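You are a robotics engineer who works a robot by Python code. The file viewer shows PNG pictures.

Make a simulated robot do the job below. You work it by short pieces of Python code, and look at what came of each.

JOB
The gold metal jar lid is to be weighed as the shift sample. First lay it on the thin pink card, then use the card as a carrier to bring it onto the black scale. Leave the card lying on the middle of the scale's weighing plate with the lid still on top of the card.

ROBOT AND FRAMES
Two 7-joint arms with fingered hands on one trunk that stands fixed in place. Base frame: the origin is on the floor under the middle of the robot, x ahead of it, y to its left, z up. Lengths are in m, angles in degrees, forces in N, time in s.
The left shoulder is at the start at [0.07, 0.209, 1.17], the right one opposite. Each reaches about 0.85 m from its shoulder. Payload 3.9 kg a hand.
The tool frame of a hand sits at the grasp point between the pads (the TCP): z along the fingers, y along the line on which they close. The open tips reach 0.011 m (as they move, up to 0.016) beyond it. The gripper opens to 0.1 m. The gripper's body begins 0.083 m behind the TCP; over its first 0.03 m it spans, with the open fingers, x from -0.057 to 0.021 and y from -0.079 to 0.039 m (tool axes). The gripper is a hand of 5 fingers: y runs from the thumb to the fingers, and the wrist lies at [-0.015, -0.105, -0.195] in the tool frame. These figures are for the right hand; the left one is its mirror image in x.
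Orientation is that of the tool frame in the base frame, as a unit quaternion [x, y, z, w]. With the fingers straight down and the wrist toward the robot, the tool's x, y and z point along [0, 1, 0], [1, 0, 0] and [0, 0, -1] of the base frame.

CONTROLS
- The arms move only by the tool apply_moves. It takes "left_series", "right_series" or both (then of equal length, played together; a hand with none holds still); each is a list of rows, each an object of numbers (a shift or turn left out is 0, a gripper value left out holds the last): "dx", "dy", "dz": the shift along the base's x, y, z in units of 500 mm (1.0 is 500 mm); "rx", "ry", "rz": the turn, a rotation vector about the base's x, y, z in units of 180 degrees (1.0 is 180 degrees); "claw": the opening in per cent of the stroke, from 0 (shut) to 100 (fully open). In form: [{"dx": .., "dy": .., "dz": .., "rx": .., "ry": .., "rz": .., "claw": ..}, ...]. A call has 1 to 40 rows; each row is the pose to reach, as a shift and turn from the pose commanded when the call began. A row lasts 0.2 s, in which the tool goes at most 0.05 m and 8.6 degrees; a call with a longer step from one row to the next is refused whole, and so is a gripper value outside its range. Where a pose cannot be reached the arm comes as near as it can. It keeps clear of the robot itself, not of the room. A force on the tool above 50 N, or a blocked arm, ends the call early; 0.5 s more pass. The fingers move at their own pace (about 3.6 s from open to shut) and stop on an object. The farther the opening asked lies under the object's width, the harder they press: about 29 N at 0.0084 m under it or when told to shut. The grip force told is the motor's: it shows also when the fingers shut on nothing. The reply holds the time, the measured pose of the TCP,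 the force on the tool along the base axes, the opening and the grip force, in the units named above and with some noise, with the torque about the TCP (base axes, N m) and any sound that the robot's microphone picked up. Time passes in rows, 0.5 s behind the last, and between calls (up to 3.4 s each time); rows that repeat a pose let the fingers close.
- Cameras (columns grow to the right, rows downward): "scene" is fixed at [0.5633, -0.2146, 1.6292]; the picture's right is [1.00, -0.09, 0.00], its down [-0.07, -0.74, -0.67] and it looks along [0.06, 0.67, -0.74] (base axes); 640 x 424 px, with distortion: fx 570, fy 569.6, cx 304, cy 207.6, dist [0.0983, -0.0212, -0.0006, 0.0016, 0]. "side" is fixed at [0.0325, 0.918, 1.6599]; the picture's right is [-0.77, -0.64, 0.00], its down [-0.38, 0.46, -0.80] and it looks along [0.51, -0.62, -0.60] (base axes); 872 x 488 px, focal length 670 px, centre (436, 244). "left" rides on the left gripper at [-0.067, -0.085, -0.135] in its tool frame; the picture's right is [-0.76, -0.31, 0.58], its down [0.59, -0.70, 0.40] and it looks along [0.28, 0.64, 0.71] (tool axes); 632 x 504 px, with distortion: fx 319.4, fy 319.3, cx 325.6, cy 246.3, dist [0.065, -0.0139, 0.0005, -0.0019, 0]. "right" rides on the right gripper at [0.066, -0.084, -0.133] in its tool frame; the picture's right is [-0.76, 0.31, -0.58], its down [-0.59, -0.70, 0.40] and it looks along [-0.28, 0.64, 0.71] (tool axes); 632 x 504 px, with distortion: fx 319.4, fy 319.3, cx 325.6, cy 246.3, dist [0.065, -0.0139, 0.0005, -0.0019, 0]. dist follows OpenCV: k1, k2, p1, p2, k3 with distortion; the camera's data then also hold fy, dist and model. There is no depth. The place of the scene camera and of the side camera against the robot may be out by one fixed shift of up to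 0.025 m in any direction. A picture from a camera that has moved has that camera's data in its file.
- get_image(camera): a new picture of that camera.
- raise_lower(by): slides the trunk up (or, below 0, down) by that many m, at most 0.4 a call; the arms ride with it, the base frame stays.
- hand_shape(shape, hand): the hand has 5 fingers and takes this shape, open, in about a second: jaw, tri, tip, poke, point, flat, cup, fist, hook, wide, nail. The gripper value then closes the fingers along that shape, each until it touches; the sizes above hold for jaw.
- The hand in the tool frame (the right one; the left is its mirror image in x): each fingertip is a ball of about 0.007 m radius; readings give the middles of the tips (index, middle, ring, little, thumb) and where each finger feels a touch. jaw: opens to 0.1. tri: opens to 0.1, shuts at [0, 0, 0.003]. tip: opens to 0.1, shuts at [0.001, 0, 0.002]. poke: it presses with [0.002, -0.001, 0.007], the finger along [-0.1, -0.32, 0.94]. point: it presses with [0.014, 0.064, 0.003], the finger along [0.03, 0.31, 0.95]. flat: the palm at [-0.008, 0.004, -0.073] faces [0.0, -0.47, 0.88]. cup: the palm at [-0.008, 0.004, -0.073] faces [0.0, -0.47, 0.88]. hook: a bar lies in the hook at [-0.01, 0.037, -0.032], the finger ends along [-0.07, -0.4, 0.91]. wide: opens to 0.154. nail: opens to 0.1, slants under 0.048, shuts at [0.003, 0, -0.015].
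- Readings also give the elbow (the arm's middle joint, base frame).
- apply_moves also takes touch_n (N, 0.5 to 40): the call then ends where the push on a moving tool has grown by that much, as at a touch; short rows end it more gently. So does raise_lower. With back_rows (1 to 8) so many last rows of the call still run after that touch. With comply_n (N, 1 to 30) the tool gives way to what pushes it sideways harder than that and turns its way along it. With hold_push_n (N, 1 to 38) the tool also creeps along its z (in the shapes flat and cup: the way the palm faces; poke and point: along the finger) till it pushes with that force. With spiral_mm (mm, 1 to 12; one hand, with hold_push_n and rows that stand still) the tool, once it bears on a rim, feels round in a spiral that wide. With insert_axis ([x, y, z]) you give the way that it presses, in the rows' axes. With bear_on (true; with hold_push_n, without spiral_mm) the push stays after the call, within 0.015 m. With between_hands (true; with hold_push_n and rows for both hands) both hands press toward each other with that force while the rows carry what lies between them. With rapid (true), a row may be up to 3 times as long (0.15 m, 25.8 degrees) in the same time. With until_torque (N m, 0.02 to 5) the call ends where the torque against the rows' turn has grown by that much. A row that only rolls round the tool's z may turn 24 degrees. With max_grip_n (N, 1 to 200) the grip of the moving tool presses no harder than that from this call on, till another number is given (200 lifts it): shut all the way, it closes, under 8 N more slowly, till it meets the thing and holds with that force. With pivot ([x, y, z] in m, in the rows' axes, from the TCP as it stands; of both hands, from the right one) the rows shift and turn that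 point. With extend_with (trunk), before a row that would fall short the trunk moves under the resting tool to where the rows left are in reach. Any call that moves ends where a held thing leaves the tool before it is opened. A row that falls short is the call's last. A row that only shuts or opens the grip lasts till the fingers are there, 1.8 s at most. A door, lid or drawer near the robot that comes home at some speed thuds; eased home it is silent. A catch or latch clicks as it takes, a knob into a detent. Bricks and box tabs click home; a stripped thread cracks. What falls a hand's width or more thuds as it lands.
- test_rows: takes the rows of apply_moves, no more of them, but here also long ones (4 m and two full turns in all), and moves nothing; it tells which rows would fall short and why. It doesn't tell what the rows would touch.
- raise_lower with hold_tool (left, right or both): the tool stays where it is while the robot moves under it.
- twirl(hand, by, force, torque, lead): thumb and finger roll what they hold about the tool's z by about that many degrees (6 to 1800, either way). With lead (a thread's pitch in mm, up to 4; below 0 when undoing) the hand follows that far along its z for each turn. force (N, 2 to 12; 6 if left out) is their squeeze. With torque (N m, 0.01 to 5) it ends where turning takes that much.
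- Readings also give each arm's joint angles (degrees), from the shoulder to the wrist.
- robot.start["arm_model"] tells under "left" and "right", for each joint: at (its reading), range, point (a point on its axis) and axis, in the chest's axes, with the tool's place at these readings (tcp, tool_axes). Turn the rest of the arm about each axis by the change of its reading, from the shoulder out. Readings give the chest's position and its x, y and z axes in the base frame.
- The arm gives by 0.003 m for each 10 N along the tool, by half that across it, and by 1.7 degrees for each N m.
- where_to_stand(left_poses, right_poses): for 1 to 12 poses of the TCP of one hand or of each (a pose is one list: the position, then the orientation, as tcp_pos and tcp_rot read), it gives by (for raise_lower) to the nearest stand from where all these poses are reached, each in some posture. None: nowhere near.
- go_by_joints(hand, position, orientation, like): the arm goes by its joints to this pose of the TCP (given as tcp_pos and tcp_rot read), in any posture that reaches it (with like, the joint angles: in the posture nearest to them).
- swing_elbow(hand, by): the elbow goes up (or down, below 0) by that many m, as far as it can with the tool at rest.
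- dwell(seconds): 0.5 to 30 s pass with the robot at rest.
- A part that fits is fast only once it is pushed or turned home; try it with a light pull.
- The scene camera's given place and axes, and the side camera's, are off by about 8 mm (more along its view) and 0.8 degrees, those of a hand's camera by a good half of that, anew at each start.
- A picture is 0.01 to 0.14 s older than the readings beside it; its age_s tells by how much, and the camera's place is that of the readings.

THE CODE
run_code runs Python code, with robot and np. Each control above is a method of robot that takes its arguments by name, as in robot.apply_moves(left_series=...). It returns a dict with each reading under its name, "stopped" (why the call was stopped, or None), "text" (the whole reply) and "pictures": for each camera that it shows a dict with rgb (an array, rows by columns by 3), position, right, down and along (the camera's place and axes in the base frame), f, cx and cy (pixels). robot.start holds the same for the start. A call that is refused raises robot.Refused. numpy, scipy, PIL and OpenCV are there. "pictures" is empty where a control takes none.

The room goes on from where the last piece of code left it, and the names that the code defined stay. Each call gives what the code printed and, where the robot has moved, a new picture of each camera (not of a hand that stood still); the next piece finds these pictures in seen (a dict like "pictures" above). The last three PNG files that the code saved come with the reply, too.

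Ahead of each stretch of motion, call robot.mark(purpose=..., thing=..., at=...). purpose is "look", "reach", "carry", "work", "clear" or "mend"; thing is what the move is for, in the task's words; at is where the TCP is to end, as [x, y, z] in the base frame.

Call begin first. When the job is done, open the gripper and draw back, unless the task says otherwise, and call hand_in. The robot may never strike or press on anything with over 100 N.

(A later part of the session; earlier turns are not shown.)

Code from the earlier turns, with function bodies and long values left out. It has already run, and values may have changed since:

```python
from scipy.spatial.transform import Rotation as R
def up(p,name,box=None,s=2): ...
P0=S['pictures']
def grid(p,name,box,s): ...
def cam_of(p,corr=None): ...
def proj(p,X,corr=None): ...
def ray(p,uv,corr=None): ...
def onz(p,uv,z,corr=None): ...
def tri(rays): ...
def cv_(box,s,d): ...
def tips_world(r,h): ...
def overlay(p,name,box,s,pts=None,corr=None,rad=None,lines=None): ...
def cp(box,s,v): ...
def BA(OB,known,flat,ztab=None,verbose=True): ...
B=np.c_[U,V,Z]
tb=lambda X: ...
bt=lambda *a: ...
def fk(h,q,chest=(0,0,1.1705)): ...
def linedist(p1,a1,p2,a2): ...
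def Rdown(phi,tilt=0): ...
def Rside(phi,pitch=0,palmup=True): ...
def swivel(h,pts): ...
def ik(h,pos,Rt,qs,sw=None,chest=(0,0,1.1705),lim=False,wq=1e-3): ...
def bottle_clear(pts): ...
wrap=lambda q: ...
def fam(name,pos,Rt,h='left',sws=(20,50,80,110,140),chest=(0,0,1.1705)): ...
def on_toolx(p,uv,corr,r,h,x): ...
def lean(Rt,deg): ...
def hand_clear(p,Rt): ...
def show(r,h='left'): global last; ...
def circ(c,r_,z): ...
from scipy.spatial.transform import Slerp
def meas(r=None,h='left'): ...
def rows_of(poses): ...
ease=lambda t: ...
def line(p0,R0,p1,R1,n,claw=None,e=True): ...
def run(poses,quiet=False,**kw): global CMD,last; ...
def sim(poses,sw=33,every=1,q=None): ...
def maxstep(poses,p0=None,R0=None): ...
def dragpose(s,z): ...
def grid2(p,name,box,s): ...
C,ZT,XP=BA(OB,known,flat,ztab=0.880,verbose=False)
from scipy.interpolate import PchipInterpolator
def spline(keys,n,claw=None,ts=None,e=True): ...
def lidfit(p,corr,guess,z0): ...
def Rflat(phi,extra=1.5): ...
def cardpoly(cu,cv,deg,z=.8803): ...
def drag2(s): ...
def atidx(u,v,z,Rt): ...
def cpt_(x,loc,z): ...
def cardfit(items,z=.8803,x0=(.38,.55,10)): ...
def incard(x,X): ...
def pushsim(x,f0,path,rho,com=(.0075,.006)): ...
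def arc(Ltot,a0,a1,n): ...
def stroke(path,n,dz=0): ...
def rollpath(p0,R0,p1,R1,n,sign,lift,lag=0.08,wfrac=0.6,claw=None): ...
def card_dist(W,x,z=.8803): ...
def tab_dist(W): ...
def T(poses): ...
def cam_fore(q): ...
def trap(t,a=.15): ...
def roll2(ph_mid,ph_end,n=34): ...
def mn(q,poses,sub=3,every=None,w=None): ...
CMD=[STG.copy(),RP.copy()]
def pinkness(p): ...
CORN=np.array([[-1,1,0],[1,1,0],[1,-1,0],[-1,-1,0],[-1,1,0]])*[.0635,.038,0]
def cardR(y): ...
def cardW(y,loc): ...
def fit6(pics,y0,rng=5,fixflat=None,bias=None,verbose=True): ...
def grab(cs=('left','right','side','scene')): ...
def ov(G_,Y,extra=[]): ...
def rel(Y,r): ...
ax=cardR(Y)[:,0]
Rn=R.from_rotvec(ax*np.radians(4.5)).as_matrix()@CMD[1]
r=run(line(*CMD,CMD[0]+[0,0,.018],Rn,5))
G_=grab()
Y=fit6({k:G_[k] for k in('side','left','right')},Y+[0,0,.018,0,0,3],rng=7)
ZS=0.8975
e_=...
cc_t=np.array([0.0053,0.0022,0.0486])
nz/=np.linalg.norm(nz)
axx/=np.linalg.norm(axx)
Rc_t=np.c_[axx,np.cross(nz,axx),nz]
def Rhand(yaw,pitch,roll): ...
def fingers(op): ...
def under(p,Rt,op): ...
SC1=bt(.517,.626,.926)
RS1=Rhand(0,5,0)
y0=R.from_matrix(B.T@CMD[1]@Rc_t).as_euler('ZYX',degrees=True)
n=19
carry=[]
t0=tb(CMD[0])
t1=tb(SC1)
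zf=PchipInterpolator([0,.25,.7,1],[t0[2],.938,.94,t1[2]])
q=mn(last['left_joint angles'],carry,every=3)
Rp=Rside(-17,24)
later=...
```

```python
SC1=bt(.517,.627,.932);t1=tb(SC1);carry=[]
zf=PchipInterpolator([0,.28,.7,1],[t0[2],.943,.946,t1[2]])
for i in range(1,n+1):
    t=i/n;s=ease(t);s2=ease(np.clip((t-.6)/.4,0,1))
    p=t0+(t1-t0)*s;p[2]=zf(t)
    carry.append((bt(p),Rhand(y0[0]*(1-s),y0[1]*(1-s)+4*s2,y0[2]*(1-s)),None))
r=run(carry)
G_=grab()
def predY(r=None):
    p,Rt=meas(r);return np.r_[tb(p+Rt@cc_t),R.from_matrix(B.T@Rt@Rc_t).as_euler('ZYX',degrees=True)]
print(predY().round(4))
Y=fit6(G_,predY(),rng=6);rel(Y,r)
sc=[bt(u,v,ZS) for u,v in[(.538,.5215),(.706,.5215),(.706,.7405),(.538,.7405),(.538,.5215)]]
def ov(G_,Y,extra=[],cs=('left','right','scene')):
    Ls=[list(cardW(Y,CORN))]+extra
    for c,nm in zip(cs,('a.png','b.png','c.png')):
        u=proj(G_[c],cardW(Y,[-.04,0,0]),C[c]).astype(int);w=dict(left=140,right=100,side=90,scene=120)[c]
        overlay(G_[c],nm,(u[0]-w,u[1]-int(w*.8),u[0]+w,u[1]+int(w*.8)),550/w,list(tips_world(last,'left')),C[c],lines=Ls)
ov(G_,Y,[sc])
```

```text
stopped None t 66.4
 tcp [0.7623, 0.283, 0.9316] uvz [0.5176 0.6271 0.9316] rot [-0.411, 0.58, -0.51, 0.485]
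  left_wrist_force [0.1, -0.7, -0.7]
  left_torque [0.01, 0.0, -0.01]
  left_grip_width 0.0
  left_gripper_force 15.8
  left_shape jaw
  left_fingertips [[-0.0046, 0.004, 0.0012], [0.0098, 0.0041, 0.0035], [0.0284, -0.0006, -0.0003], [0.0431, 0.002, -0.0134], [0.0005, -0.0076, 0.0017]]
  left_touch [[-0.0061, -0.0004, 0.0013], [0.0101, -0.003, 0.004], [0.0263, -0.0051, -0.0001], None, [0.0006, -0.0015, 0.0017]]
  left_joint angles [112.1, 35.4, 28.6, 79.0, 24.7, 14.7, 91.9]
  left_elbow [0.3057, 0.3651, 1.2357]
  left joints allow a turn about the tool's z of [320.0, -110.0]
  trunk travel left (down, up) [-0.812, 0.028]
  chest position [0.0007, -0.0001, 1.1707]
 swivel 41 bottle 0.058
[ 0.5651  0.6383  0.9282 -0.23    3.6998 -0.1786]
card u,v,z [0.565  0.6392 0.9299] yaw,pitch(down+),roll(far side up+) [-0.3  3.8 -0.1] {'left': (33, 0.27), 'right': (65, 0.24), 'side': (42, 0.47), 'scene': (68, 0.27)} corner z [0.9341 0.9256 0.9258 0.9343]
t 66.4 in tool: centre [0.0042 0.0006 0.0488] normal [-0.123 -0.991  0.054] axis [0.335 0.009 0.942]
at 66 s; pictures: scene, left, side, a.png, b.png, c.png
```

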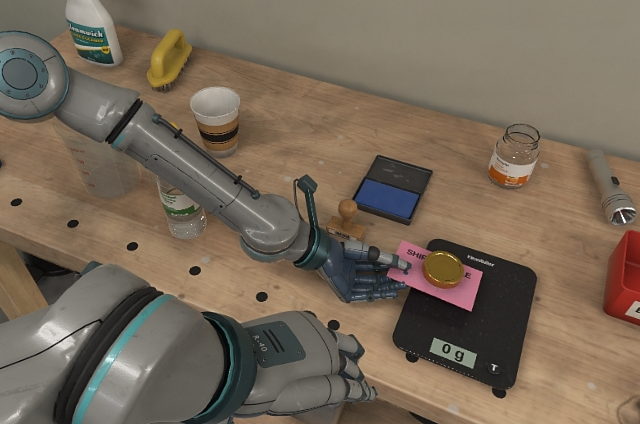

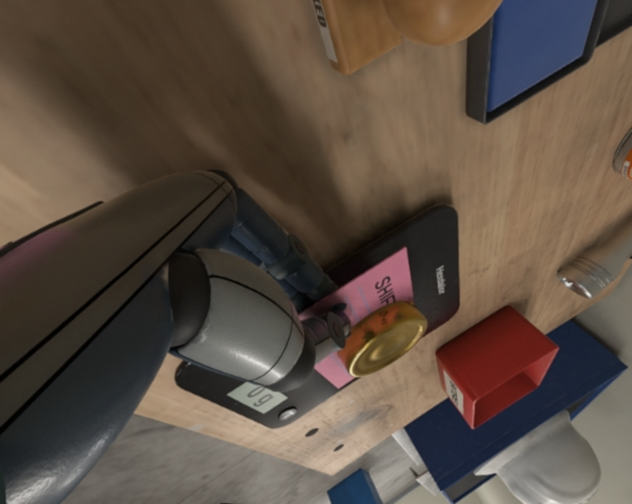

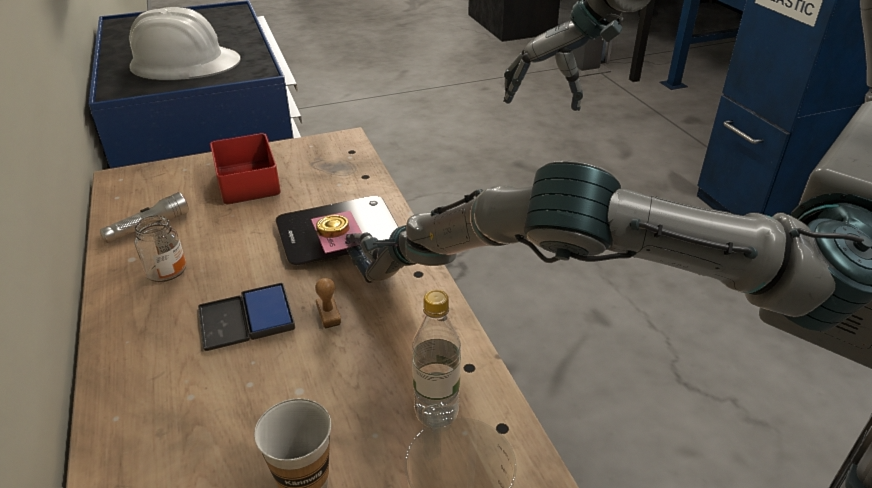

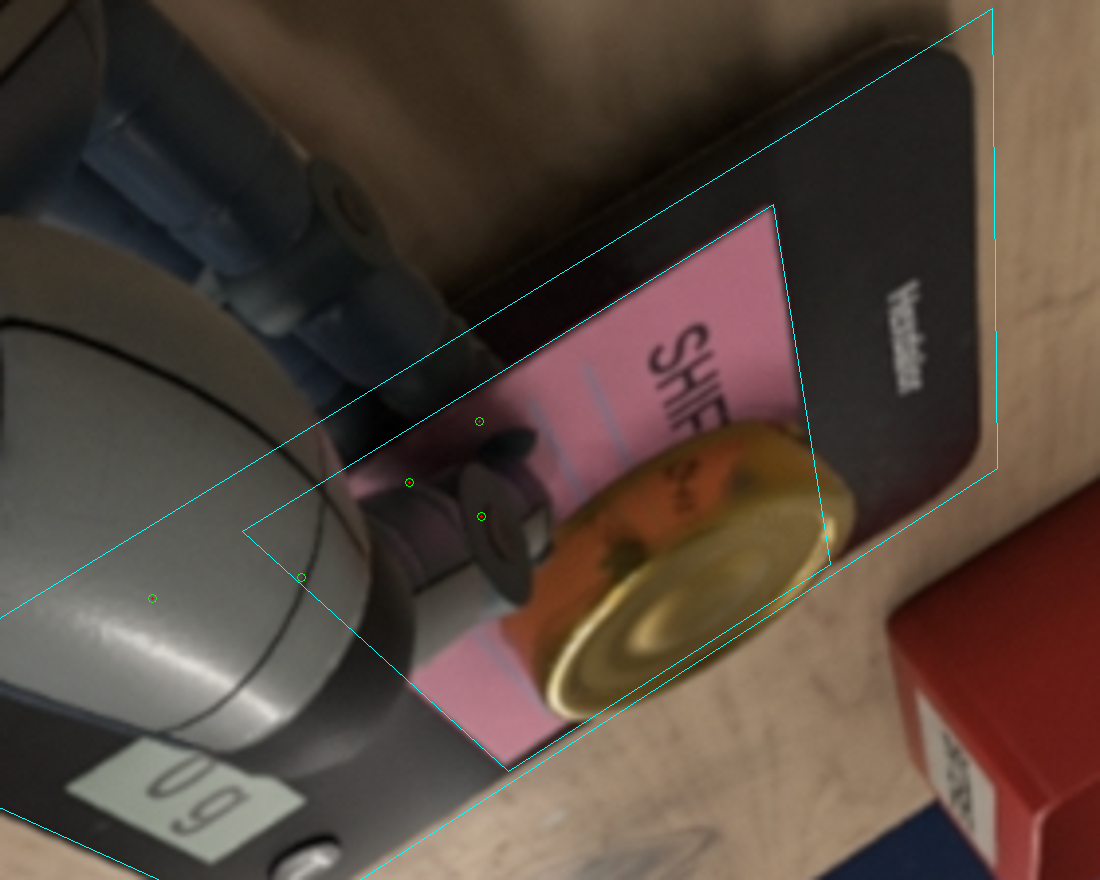

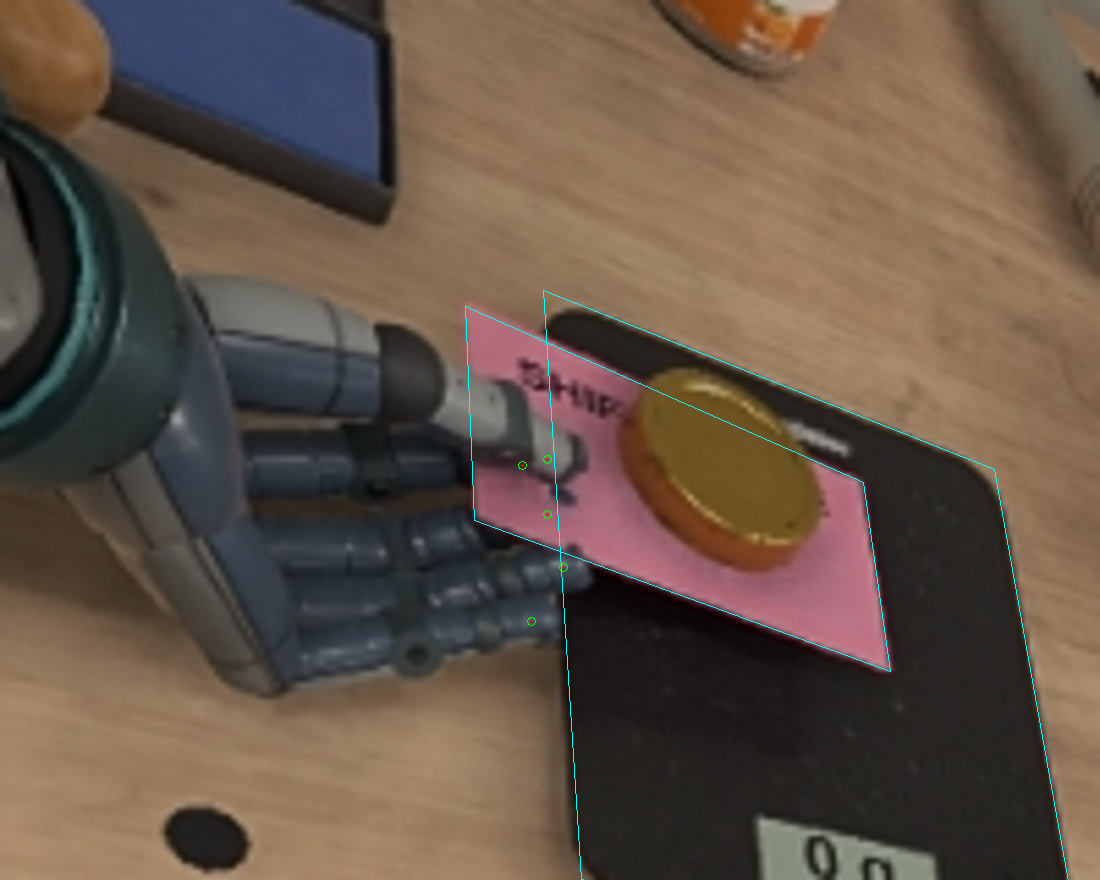

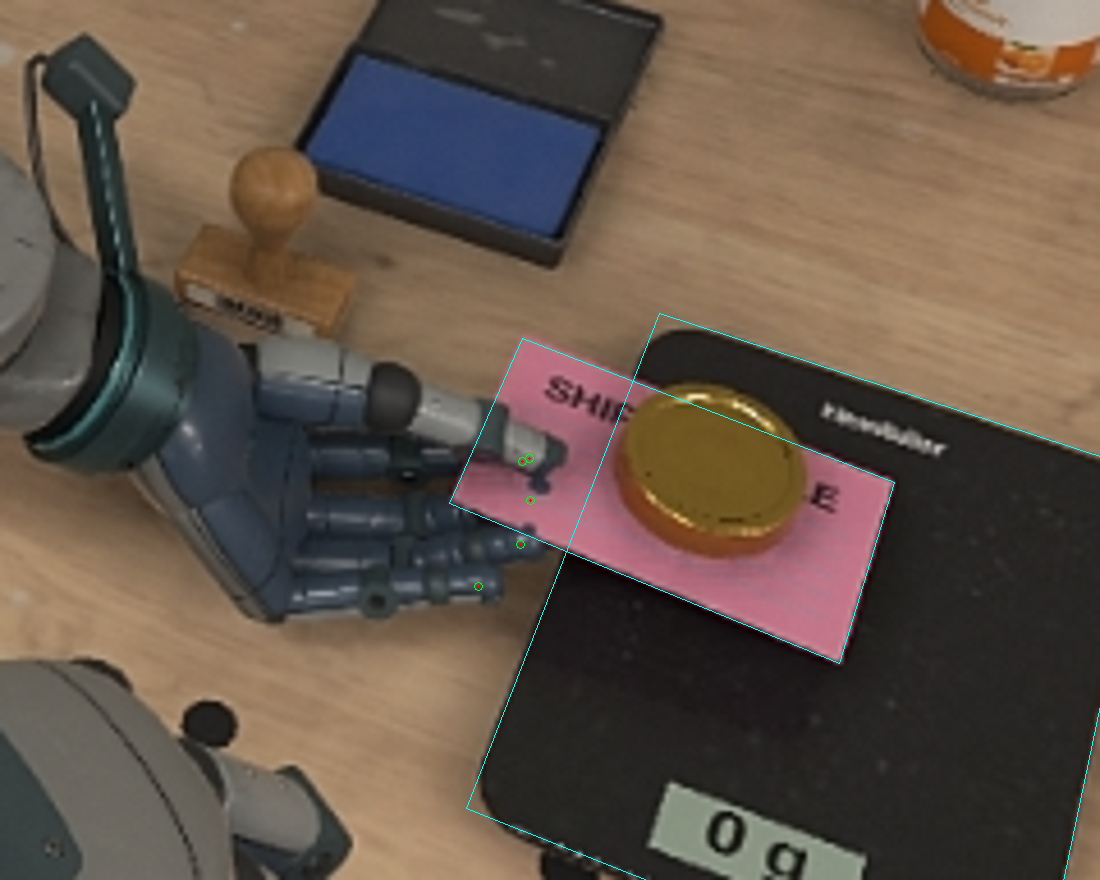

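```python
P16=G_;R16=r
R8_=Rhand(0,8.5,-1)
a=bt(.517,.6265,.922);b=bt(.517,.6265,.9135)
print([round(under(p,R8_,0),4) for p in(a,b)],[tb(b+R8_@f)[0].round(4) for f,_ in fingers(0)[2::3]])
poses=line(*CMD,a,R8_,6,e=False)+line(a,R8_,b,R8_,6,e=False)
r=run(poses,touch_n=2)
G_=grab();print(predY().round(4))
Y=fit6(G_,predY(),rng=6);rel(Y,r);ov(G_,Y,[sc])
```

```text
[np.float64(0.0038), np.float64(-0.0047)] [np.float64(0.5174), np.float64(0.5236), np.float64(0.5251), np.float64(0.5168)]
stopped stopped in row 12 (left hand): the force on the tool changed by as much as was asked; the commanded pose now lies on the row's line, as far along as the tool got t 69.3
 tcp [0.7626, 0.2821, 0.9171] uvz [0.5183 0.6265 0.9171] rot [-0.424, 0.604, -0.484, 0.47]
  left_wrist_force [0.3, 0.2, -0.1]
  left_torque [0.03, 0.02, -0.02]
  left_grip_width 0.0
  left_gripper_force 16.6
  left_shape jaw
  left_fingertips [[-0.0063, 0.0044, 0.0009], [0.0107, 0.0029, 0.0025], [0.0284, -0.0006, -0.0003], [0.0431, 0.002, -0.0134], [0.0005, -0.0076, 0.0017]]
  left_touch [[-0.0068, -0.0003, 0.0025], [0.01, -0.0015, 0.0037], [0.0265, -0.0054, -0.0003], None, [0.0015, -0.0022, 0.0016]]
  left_joint angles [114.1, 27.7, 20.0, 76.8, 35.7, 10.1, 92.3]
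  left_elbow [0.3168, 0.3343, 1.2536]
  left joints allow a turn about the tool's z of [330.0, -110.0]
  trunk travel left (down, up) [-0.812, 0.028]
  chest position [0.0005, -0.0002, 1.1707]
  stopped in row 12 (left hand) the force on the tool changed by as much as was asked; the commanded pose now lies on the row's line, as far along as the tool got
 swivel 31 bottle 0.081
[ 5.6530e-01  6.3780e-01  9.0980e-01 -1.4000e-03  8.2854e+00 -8.8340e-01]
card u,v,z [0.5642 0.6358 0.9113] yaw,pitch(down+),roll(far side up+) [-0.6  8.2 -2.1] {'left': (31, 0.15), 'right': (64, 0.2), 'side': (25, 0.56), 'scene': (68, 0.2)} corner z [0.9189 0.9008 0.9036 0.9217]
t 69.3 in tool: centre [0.0066 0.0006 0.0468] normal [-0.144 -0.988  0.058] axis [0.343 0.005 0.939]
at 69 s; pictures: scene, left, side, a.png, b.png, c.png
```

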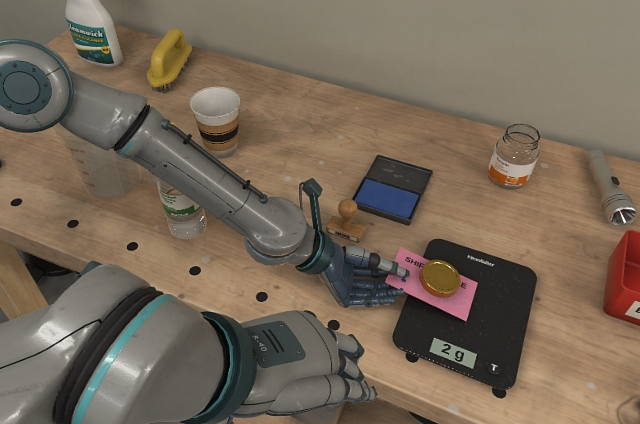

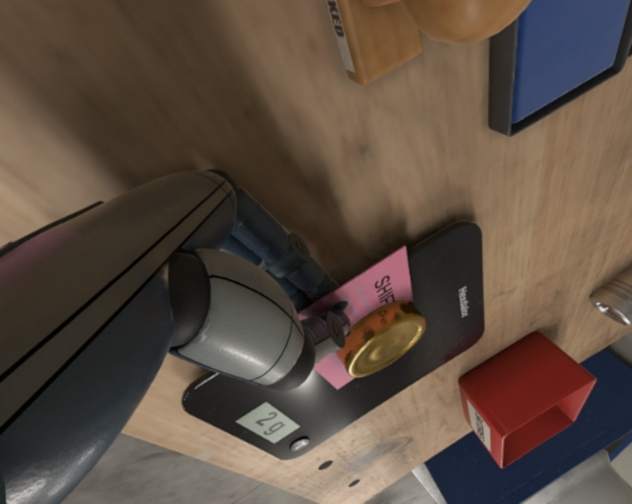

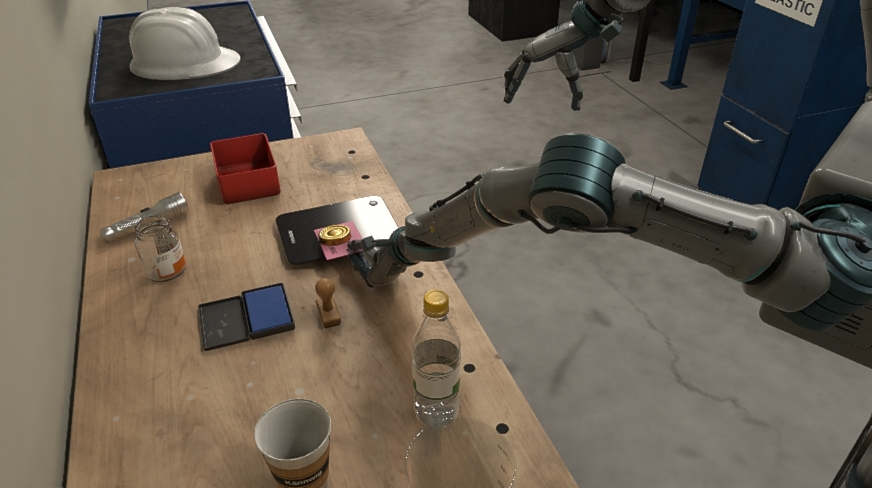

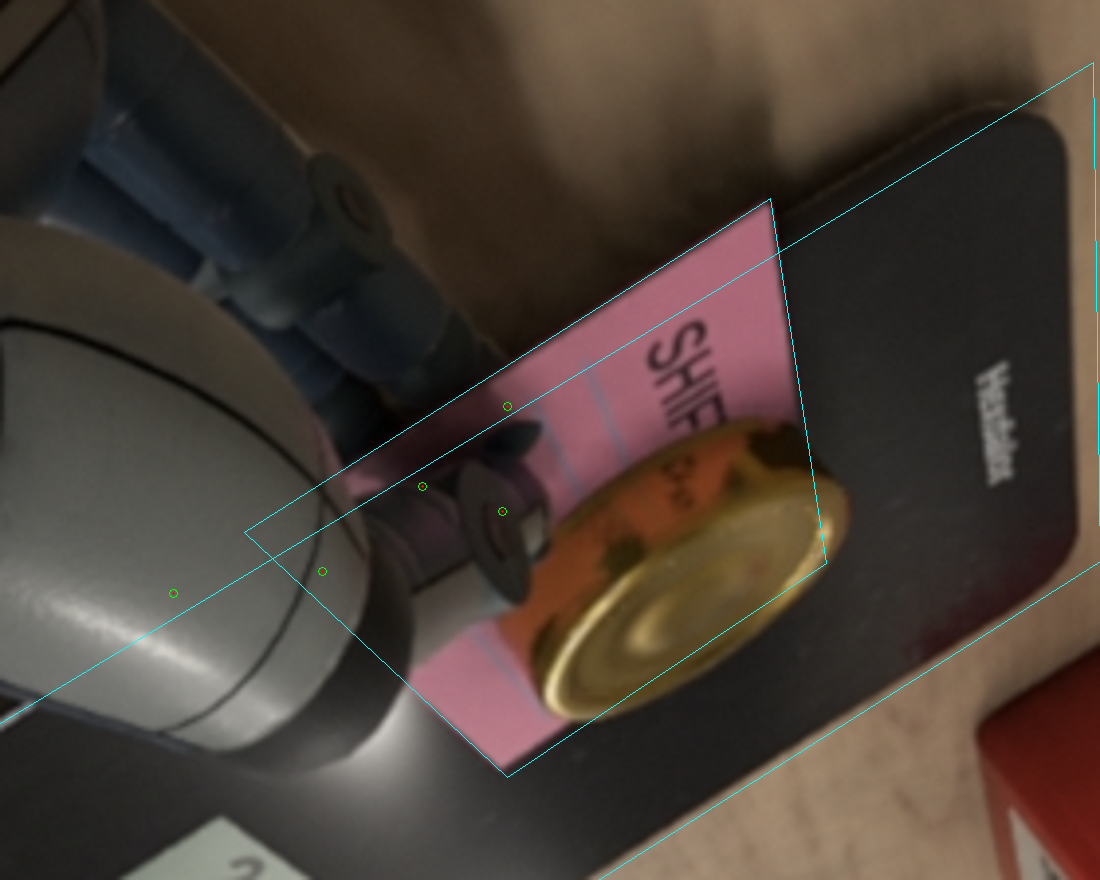

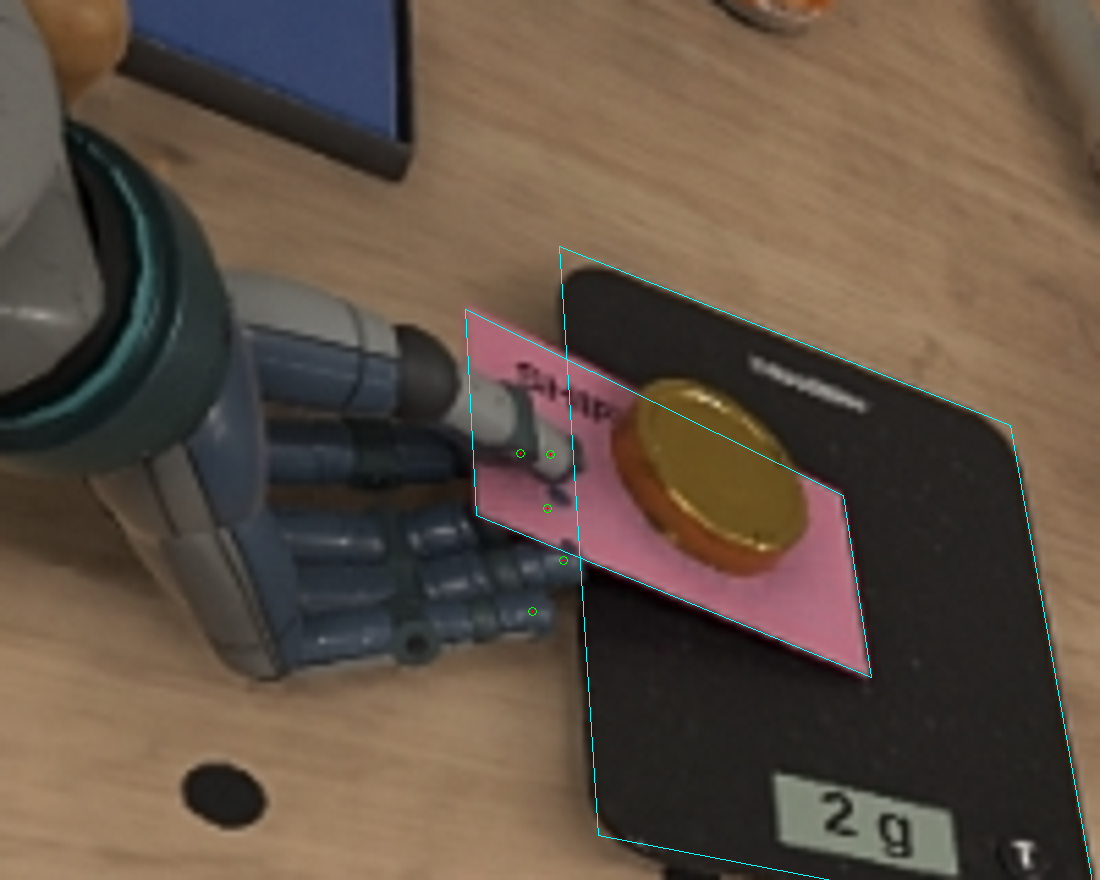

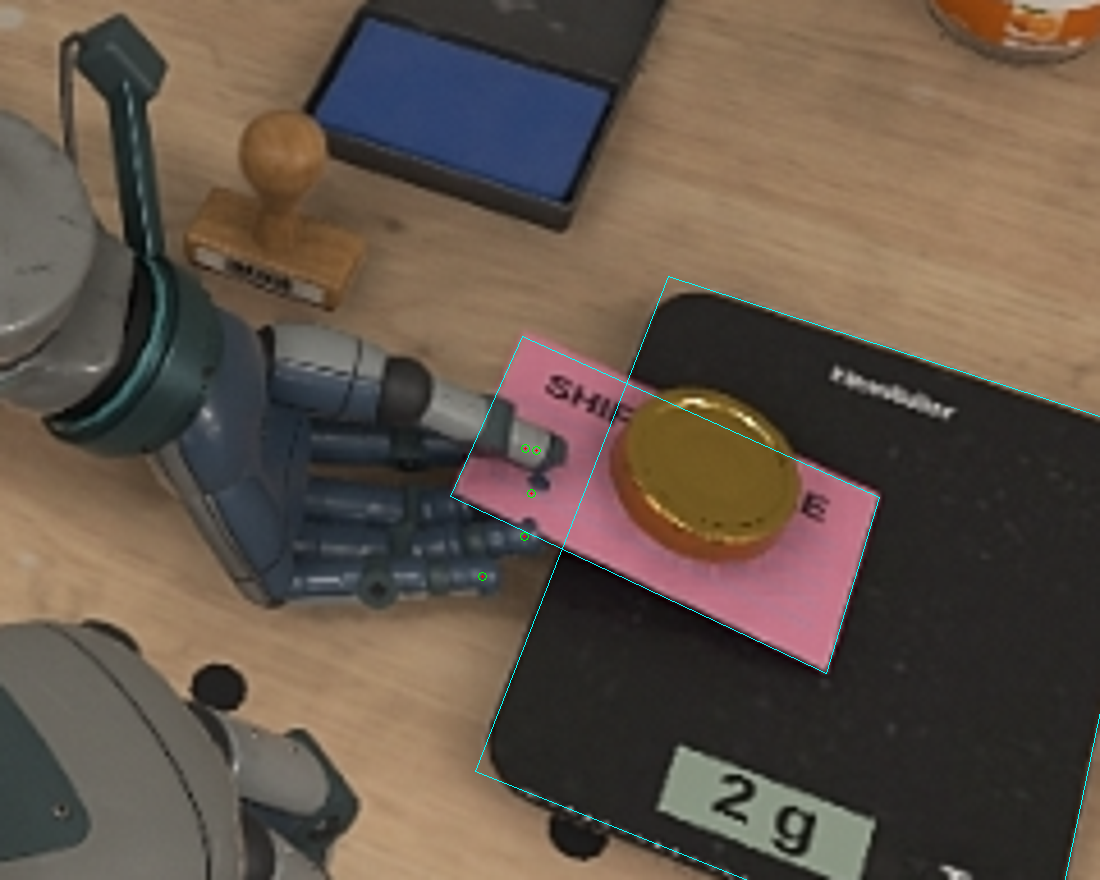

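```python
P17=G_;R17=r
CMD=[bt(.517,.6265,.9171),R8_]
tipM=lambda op:fingers(op)[5][0]
T0=tb(CMD[0]+CMD[1]@tipM(0));print(T0,under(*CMD,0))
Rend=Rside(-14,25);sl=Slerp([0,1],R.from_matrix([CMD[1],Rend]))
cl=[12,12,12,16,20,24,28,32,36,40,44,48,52,56,56]
est=[0,5,11,16,20,24,28,32,36,40,44,48,52,56,56]
fr=[.02,.1,.22,.34,.44,.53,.61,.69,.76,.83,.89,.94,.98,1,1]
rel_=[]
for c,o,f in zip(cl,est,fr):
    Rt=sl(f).as_matrix();p=bt(T0[0],T0[1],.9)-Rt@tipM(o)
    p[2]+=0.2;p[2]+=0.0008-under(p,Rt,o)
    tz=(p+Rt@tipM(o))[2]
    if tz<0.8885:p[2]+=0.8885-tz
    rel_.append((p,Rt,c));print(c,tb(p).round(4),'tips z',[(p+Rt@f_)[2].round(4) for f_,_ in fingers(o)[2::3]],'u',max(tb(p+Rt@f_)[0].round(4) for f_,_ in fingers(o)[2::3]))
print(maxstep(rel_),T(rel_));mn(last['left_joint angles'],rel_,every=2)
```

```text
[0.52364521 0.61798689 0.9110694 ] -0.001079289460778168
12 [0.517  0.6265 0.9187] tips z [np.float64(0.9154), np.float64(0.9126), np.float64(0.9105), np.float64(0.9095)] u 0.525
12 [0.5182 0.6261 0.923 ] tips z [np.float64(0.9136), np.float64(0.9111), np.float64(0.9093), np.float64(0.9089)] u 0.525
12 [0.5192 0.6263 0.9235] tips z [np.float64(0.911), np.float64(0.9087), np.float64(0.9073), np.float64(0.9078)] u 0.5249
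16 [0.5203 0.6266 0.9233] tips z [np.float64(0.9082), np.float64(0.9062), np.float64(0.9053), np.float64(0.9066)] u 0.5248
20 [0.5213 0.627  0.9229] tips z [np.float64(0.9058), np.float64(0.904), np.float64(0.9035), np.float64(0.9055)] u 0.5248
24 [0.5223 0.6275 0.9225] tips z [np.float64(0.9034), np.float64(0.9019), np.float64(0.9017), np.float64(0.9044)] u 0.5248
28 [0.5234 0.6279 0.9222] tips z [np.float64(0.9012), np.float64(0.8998), np.float64(0.9), np.float64(0.9032)] u 0.5247
32 [0.5246 0.6285 0.9217] tips z [np.float64(0.8989), np.float64(0.8977), np.float64(0.8982), np.float64(0.902)] u 0.5247
36 [0.5257 0.629  0.9216] tips z [np.float64(0.8969), np.float64(0.8959), np.float64(0.8966), np.float64(0.9009)] u 0.5247
40 [0.527  0.6296 0.9213] tips z [np.float64(0.8949), np.float64(0.894), np.float64(0.895), np.float64(0.8998)] u 0.5247
44 [0.5282 0.6302 0.9211] tips z [np.float64(0.8929), np.float64(0.8922), np.float64(0.8935), np.float64(0.8986)] u 0.5247
48 [0.5294 0.6308 0.921 ] tips z [np.float64(0.8911), np.float64(0.8905), np.float64(0.8919), np.float64(0.8975)] u 0.5247
52 [0.5305 0.6313 0.921 ] tips z [np.float64(0.8893), np.float64(0.8889), np.float64(0.8905), np.float64(0.8962)] u 0.5247
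56 [0.5315 0.6317 0.9224] tips z [np.float64(0.8889), np.float64(0.8885), np.float64(0.8902), np.float64(0.8961)] u 0.5247
56 [0.5315 0.6317 0.9224] tips z [np.float64(0.8889), np.float64(0.8885), np.float64(0.8902), np.float64(0.8961)] u 0.5247
(np.float64(0.004481042620783022), np.float64(2.5773594243255435)) every row is in reach
   0 [0.517 0.627 0.919] [115.  26.  18.  77.  38.   9.  93.] sw 28 bot 0.085 cam 0.104
   2 [0.519 0.626 0.923] [118.  16.   5.  75.  51.  -3. 100.] sw 12 bot 0.115 cam 0.104
   4 [0.521 0.627 0.923] [118.   7.  -5.  71.  55. -16. 114.] sw -2 bot 0.135 cam 0.104
   6 [0.523 0.628 0.922] [116.   3. -11.  67.  56. -24. 124.] sw -8 bot 0.144 cam 0.104
   8 [0.526 0.629 0.922] [115.   1. -14.  63.  55. -32. 133.] sw -12 bot 0.151 cam 0.104
   10 [0.528 0.63  0.921] [113.   1. -16.  58.  54. -38. 139.] sw -15 bot 0.155 cam 0.104
   12 [0.531 0.631 0.921] [111.   0. -17.  54.  54. -42. 144.] sw -16 bot 0.157 cam 0.104
   14 [0.532 0.632 0.922] [111.   0. -18.  53.  53. -43. 145.] sw -16 bot 0.158 cam 0.104
at 69 s; pictures: scene, side
```

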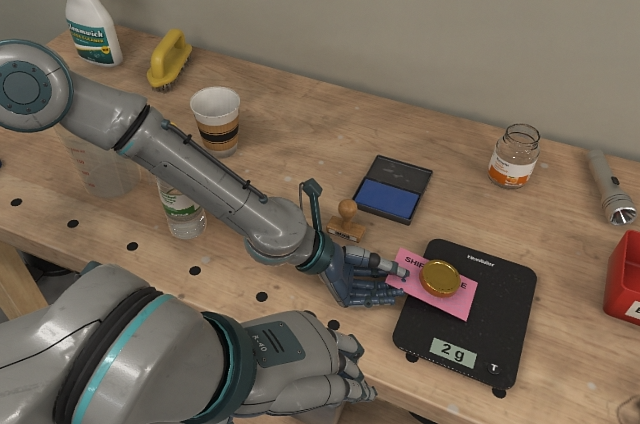

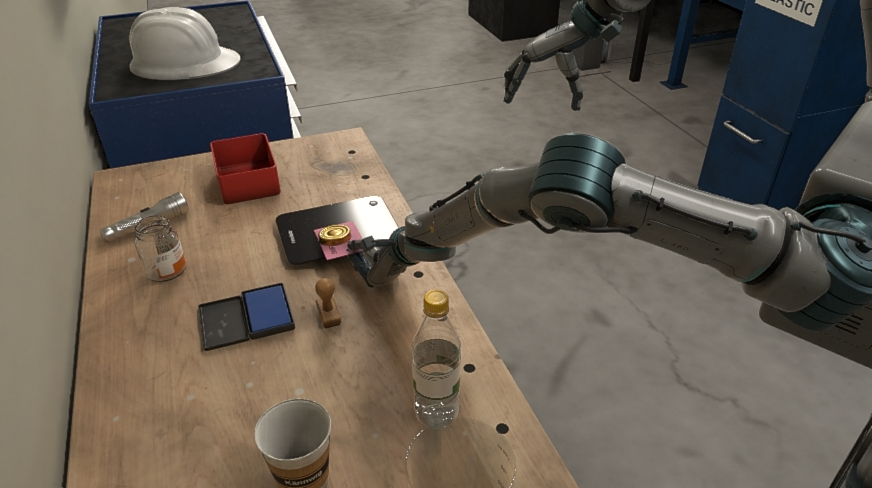

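```python
for i,z in enumerate([.9178,.9200,.9225]): rel_[i][0][2]=z
r=run(rel_[:7])
print(tb(tips_world(r,'left')).round(4))
G_=grab()
Y=fit6(G_,np.r_[.567,.637,.903,0,4,0],rng=7);ov(G_,Y,[sc])
```

```text
stopped None t 71.2
 tcp [0.7674, 0.2802, 0.9229] uvz [0.5234 0.6273 0.9229] rot [-0.484, 0.645, -0.447, 0.386]
  left_wrist_force [1.1, 0.3, 3.2]
  left_torque [-0.02, 0.12, -0.01]
  left_grip_width 0.0279
  left_gripper_force 0.1
  left_shape jaw
  left_fingertips [[-0.006, 0.0205, 0.0041], [0.0113, 0.0216, 0.0031], [0.0278, 0.0209, 0.0006], [0.0419, 0.0241, -0.0114], [0.0007, -0.021, 0.0029]]
  left_touch [None, [0.0109, 0.0536, -0.0303], None, None, None]
  left_joint angles [116.1, 2.3, -11.4, 66.4, 56.3, -24.9, 124.9]
  left_elbow [0.3418, 0.2267, 1.2725]
  left joints allow a turn about the tool's z of [360.0, -80.0]
  trunk travel left (down, up) [-0.812, 0.028]
  chest position [0.0004, -0.0004, 1.1707]
 swivel -9 bottle 0.147
[[0.5191 0.6337 0.9026]
 [0.5228 0.6168 0.9007]
 [0.5254 0.6003 0.901 ]
 [0.5176 0.5832 0.9007]
 [0.5327 0.628  0.942 ]]
card u,v,z [0.5671 0.638  0.9055] yaw,pitch(down+),roll(far side up+) [-1.3  5.6  0.6] {'left': (25, 0.18), 'right': (66, 0.18), 'side': (36, 0.2), 'scene': (66, 0.22)} corner z [0.912  0.8997 0.8989 0.9113]
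at 71 s; pictures: scene, left, side, a.png, b.png, c.png
```

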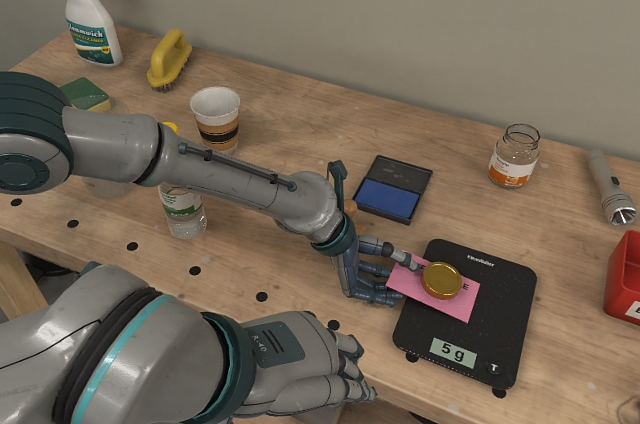

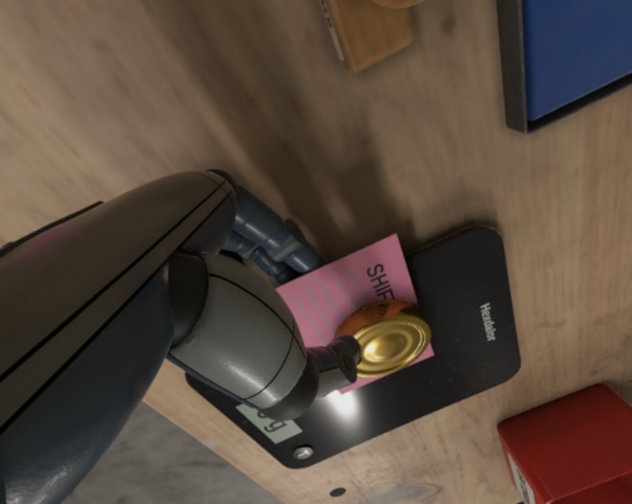

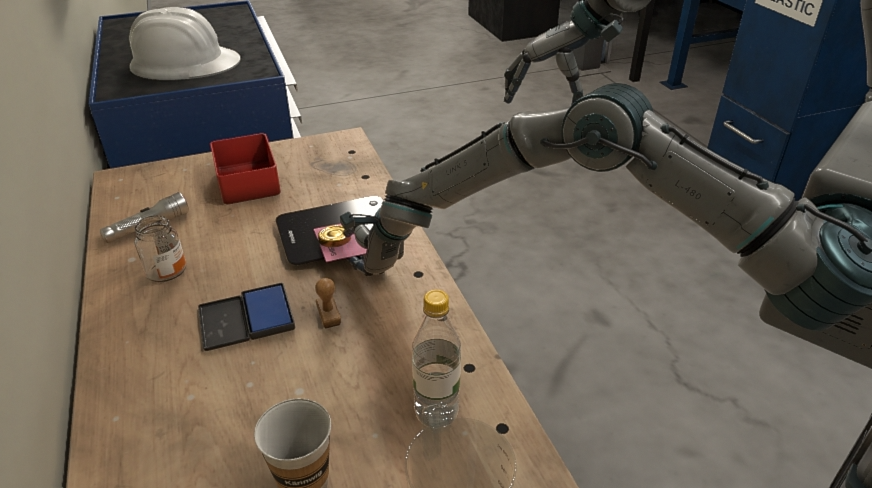

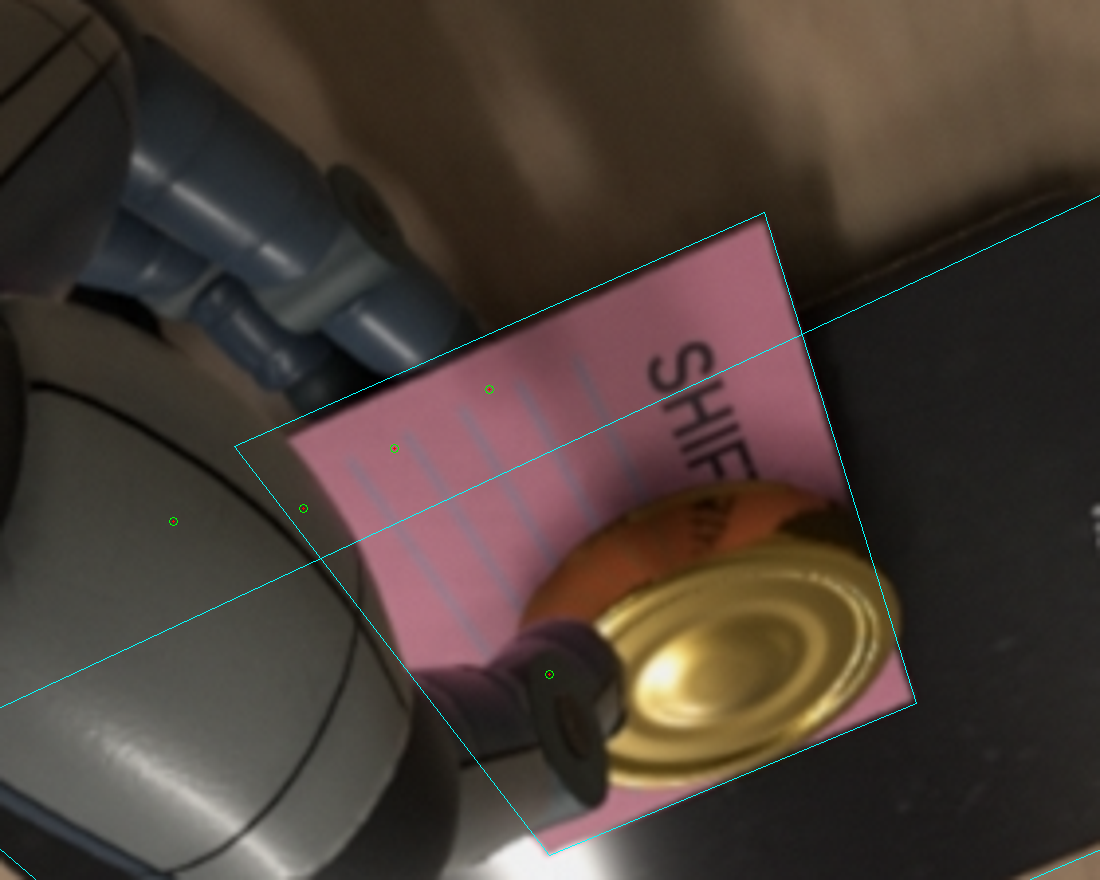

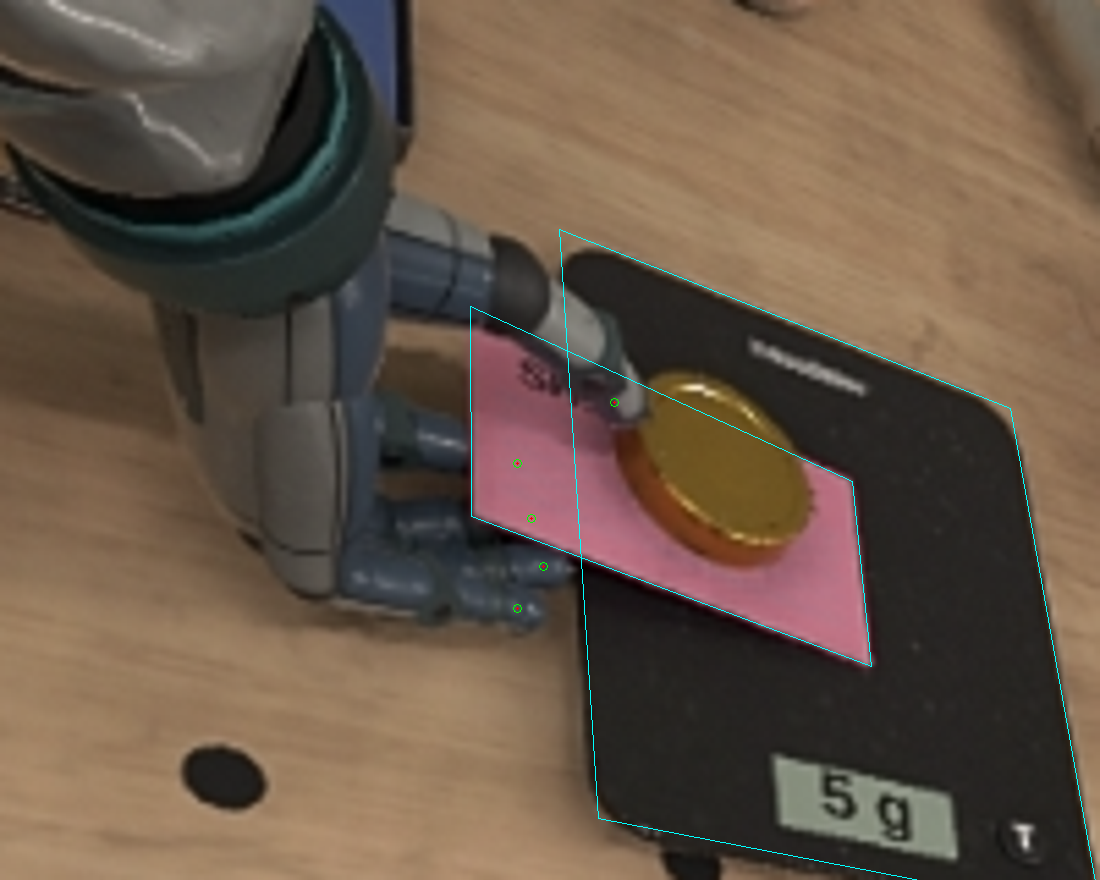

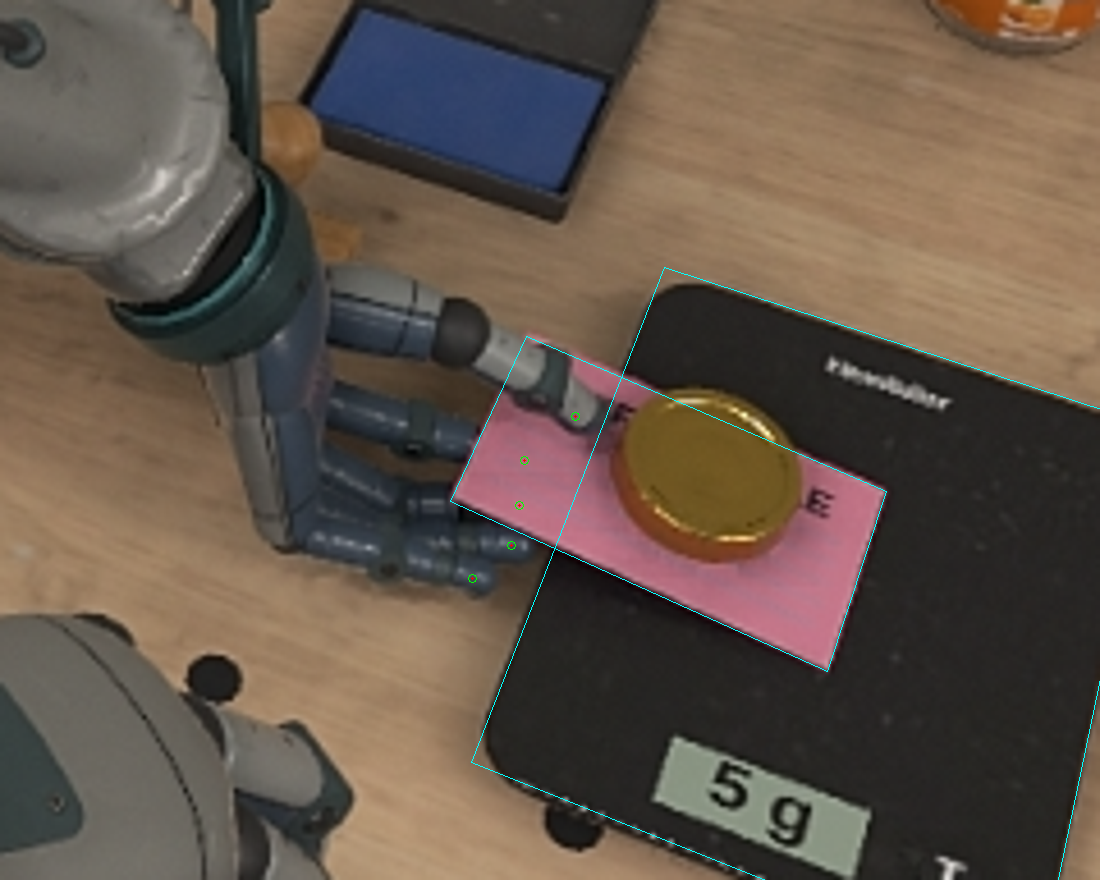

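```python
Rend=Rside(-15,26);sl=Slerp([0,1],R.from_matrix([CMD[1],Rend]))
cl=[30,34,38,42,46,50,54,58,62,64];fr=[.14,.29,.43,.56,.67,.77,.86,.93,.98,1]
rel2=[]
for c,f in zip(cl,fr):
    Rt=sl(f).as_matrix();p=bt(T0[0],T0[1],.9)-Rt@tipM(c)
    p[2]+=0.2;p[2]+=0.003-under(p,Rt,c)
    tz=(p+Rt@tipM(c))[2]
    if tz<0.8893:p[2]+=0.8893-tz
    rel2.append((p,Rt,c));print(c,tb(p).round(4),'tips z',[float((p+Rt@f_)[2].round(4)) for f_,_ in fingers(c)[2::3]])
r=run(rel2)
print(tb(tips_world(r,'left')).round(4))
G_=grab()
Y=fit6(G_,np.r_[.569,.637,.899,-1,0,0],rng=7);ov(G_,Y,[sc])
```

```text
30 [0.5242 0.6283 0.9238] tips z [0.9019, 0.9006, 0.901, 0.9046]
34 [0.5253 0.6288 0.9237] tips z [0.8999, 0.8988, 0.8994, 0.9035]
38 [0.5265 0.6292 0.9236] tips z [0.8981, 0.8971, 0.8979, 0.9024]
42 [0.5277 0.6297 0.9236] tips z [0.8962, 0.8954, 0.8964, 0.9013]
46 [0.5289 0.6302 0.9235] tips z [0.8945, 0.8937, 0.8949, 0.9001]
50 [0.5301 0.6307 0.9235] tips z [0.8927, 0.892, 0.8934, 0.8989]
54 [0.5313 0.6312 0.9235] tips z [0.8909, 0.8904, 0.8919, 0.8976]
58 [0.5324 0.6316 0.9242] tips z [0.89, 0.8895, 0.8911, 0.8971]
62 [0.5335 0.632  0.9259] tips z [0.89, 0.8895, 0.8912, 0.8973]
64 [0.534  0.6322 0.9268] tips z [0.8899, 0.8895, 0.8913, 0.8974]
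stopped None t 73.5
 tcp [0.7795, 0.2809, 0.9256] uvz [0.5335 0.6339 0.9256] rot [-0.516, 0.673, -0.42, 0.323]
  left_wrist_force [-0.2, 0.5, 0.8]
  left_torque [-0.01, 0.02, -0.01]
  left_grip_width 0.0628
  left_gripper_force 0.1
  left_shape jaw
  left_fingertips [[-0.0061, 0.0395, 0.0041], [0.011, 0.0389, 0.0038], [0.0281, 0.0402, -0.0001], [0.0434, 0.0393, -0.0143], [-0.0002, -0.0392, 0.0028]]
  left_joint angles [109.6, 0.5, -18.4, 50.4, 53.3, -46.5, 146.7]
  left_elbow [0.3511, 0.2212, 1.2418]
  left joints allow a turn about the tool's z of [60.0, -30.0]
  trunk travel left (down, up) [-0.812, 0.028]
  chest position [0.0006, 0.0, 1.1707]
 swivel -17 bottle 0.16
[[0.5187 0.6363 0.8883]
 [0.5232 0.6198 0.889 ]
 [0.5237 0.6022 0.8895]
 [0.5158 0.5842 0.8965]
 [0.5525 0.6392 0.9596]]
card u,v,z [0.5717 0.6409 0.8997] yaw,pitch(down+),roll(far side up+) [-2.3  2.2  0.3] {'left': (62, 0.19), 'right': (76, 0.28), 'side': (27, 0.11), 'scene': (76, 0.25)} corner z [0.9024 0.8974 0.8971 0.902 ]
at 74 s; pictures: scene, left, side, a.png, b.png, c.png
```

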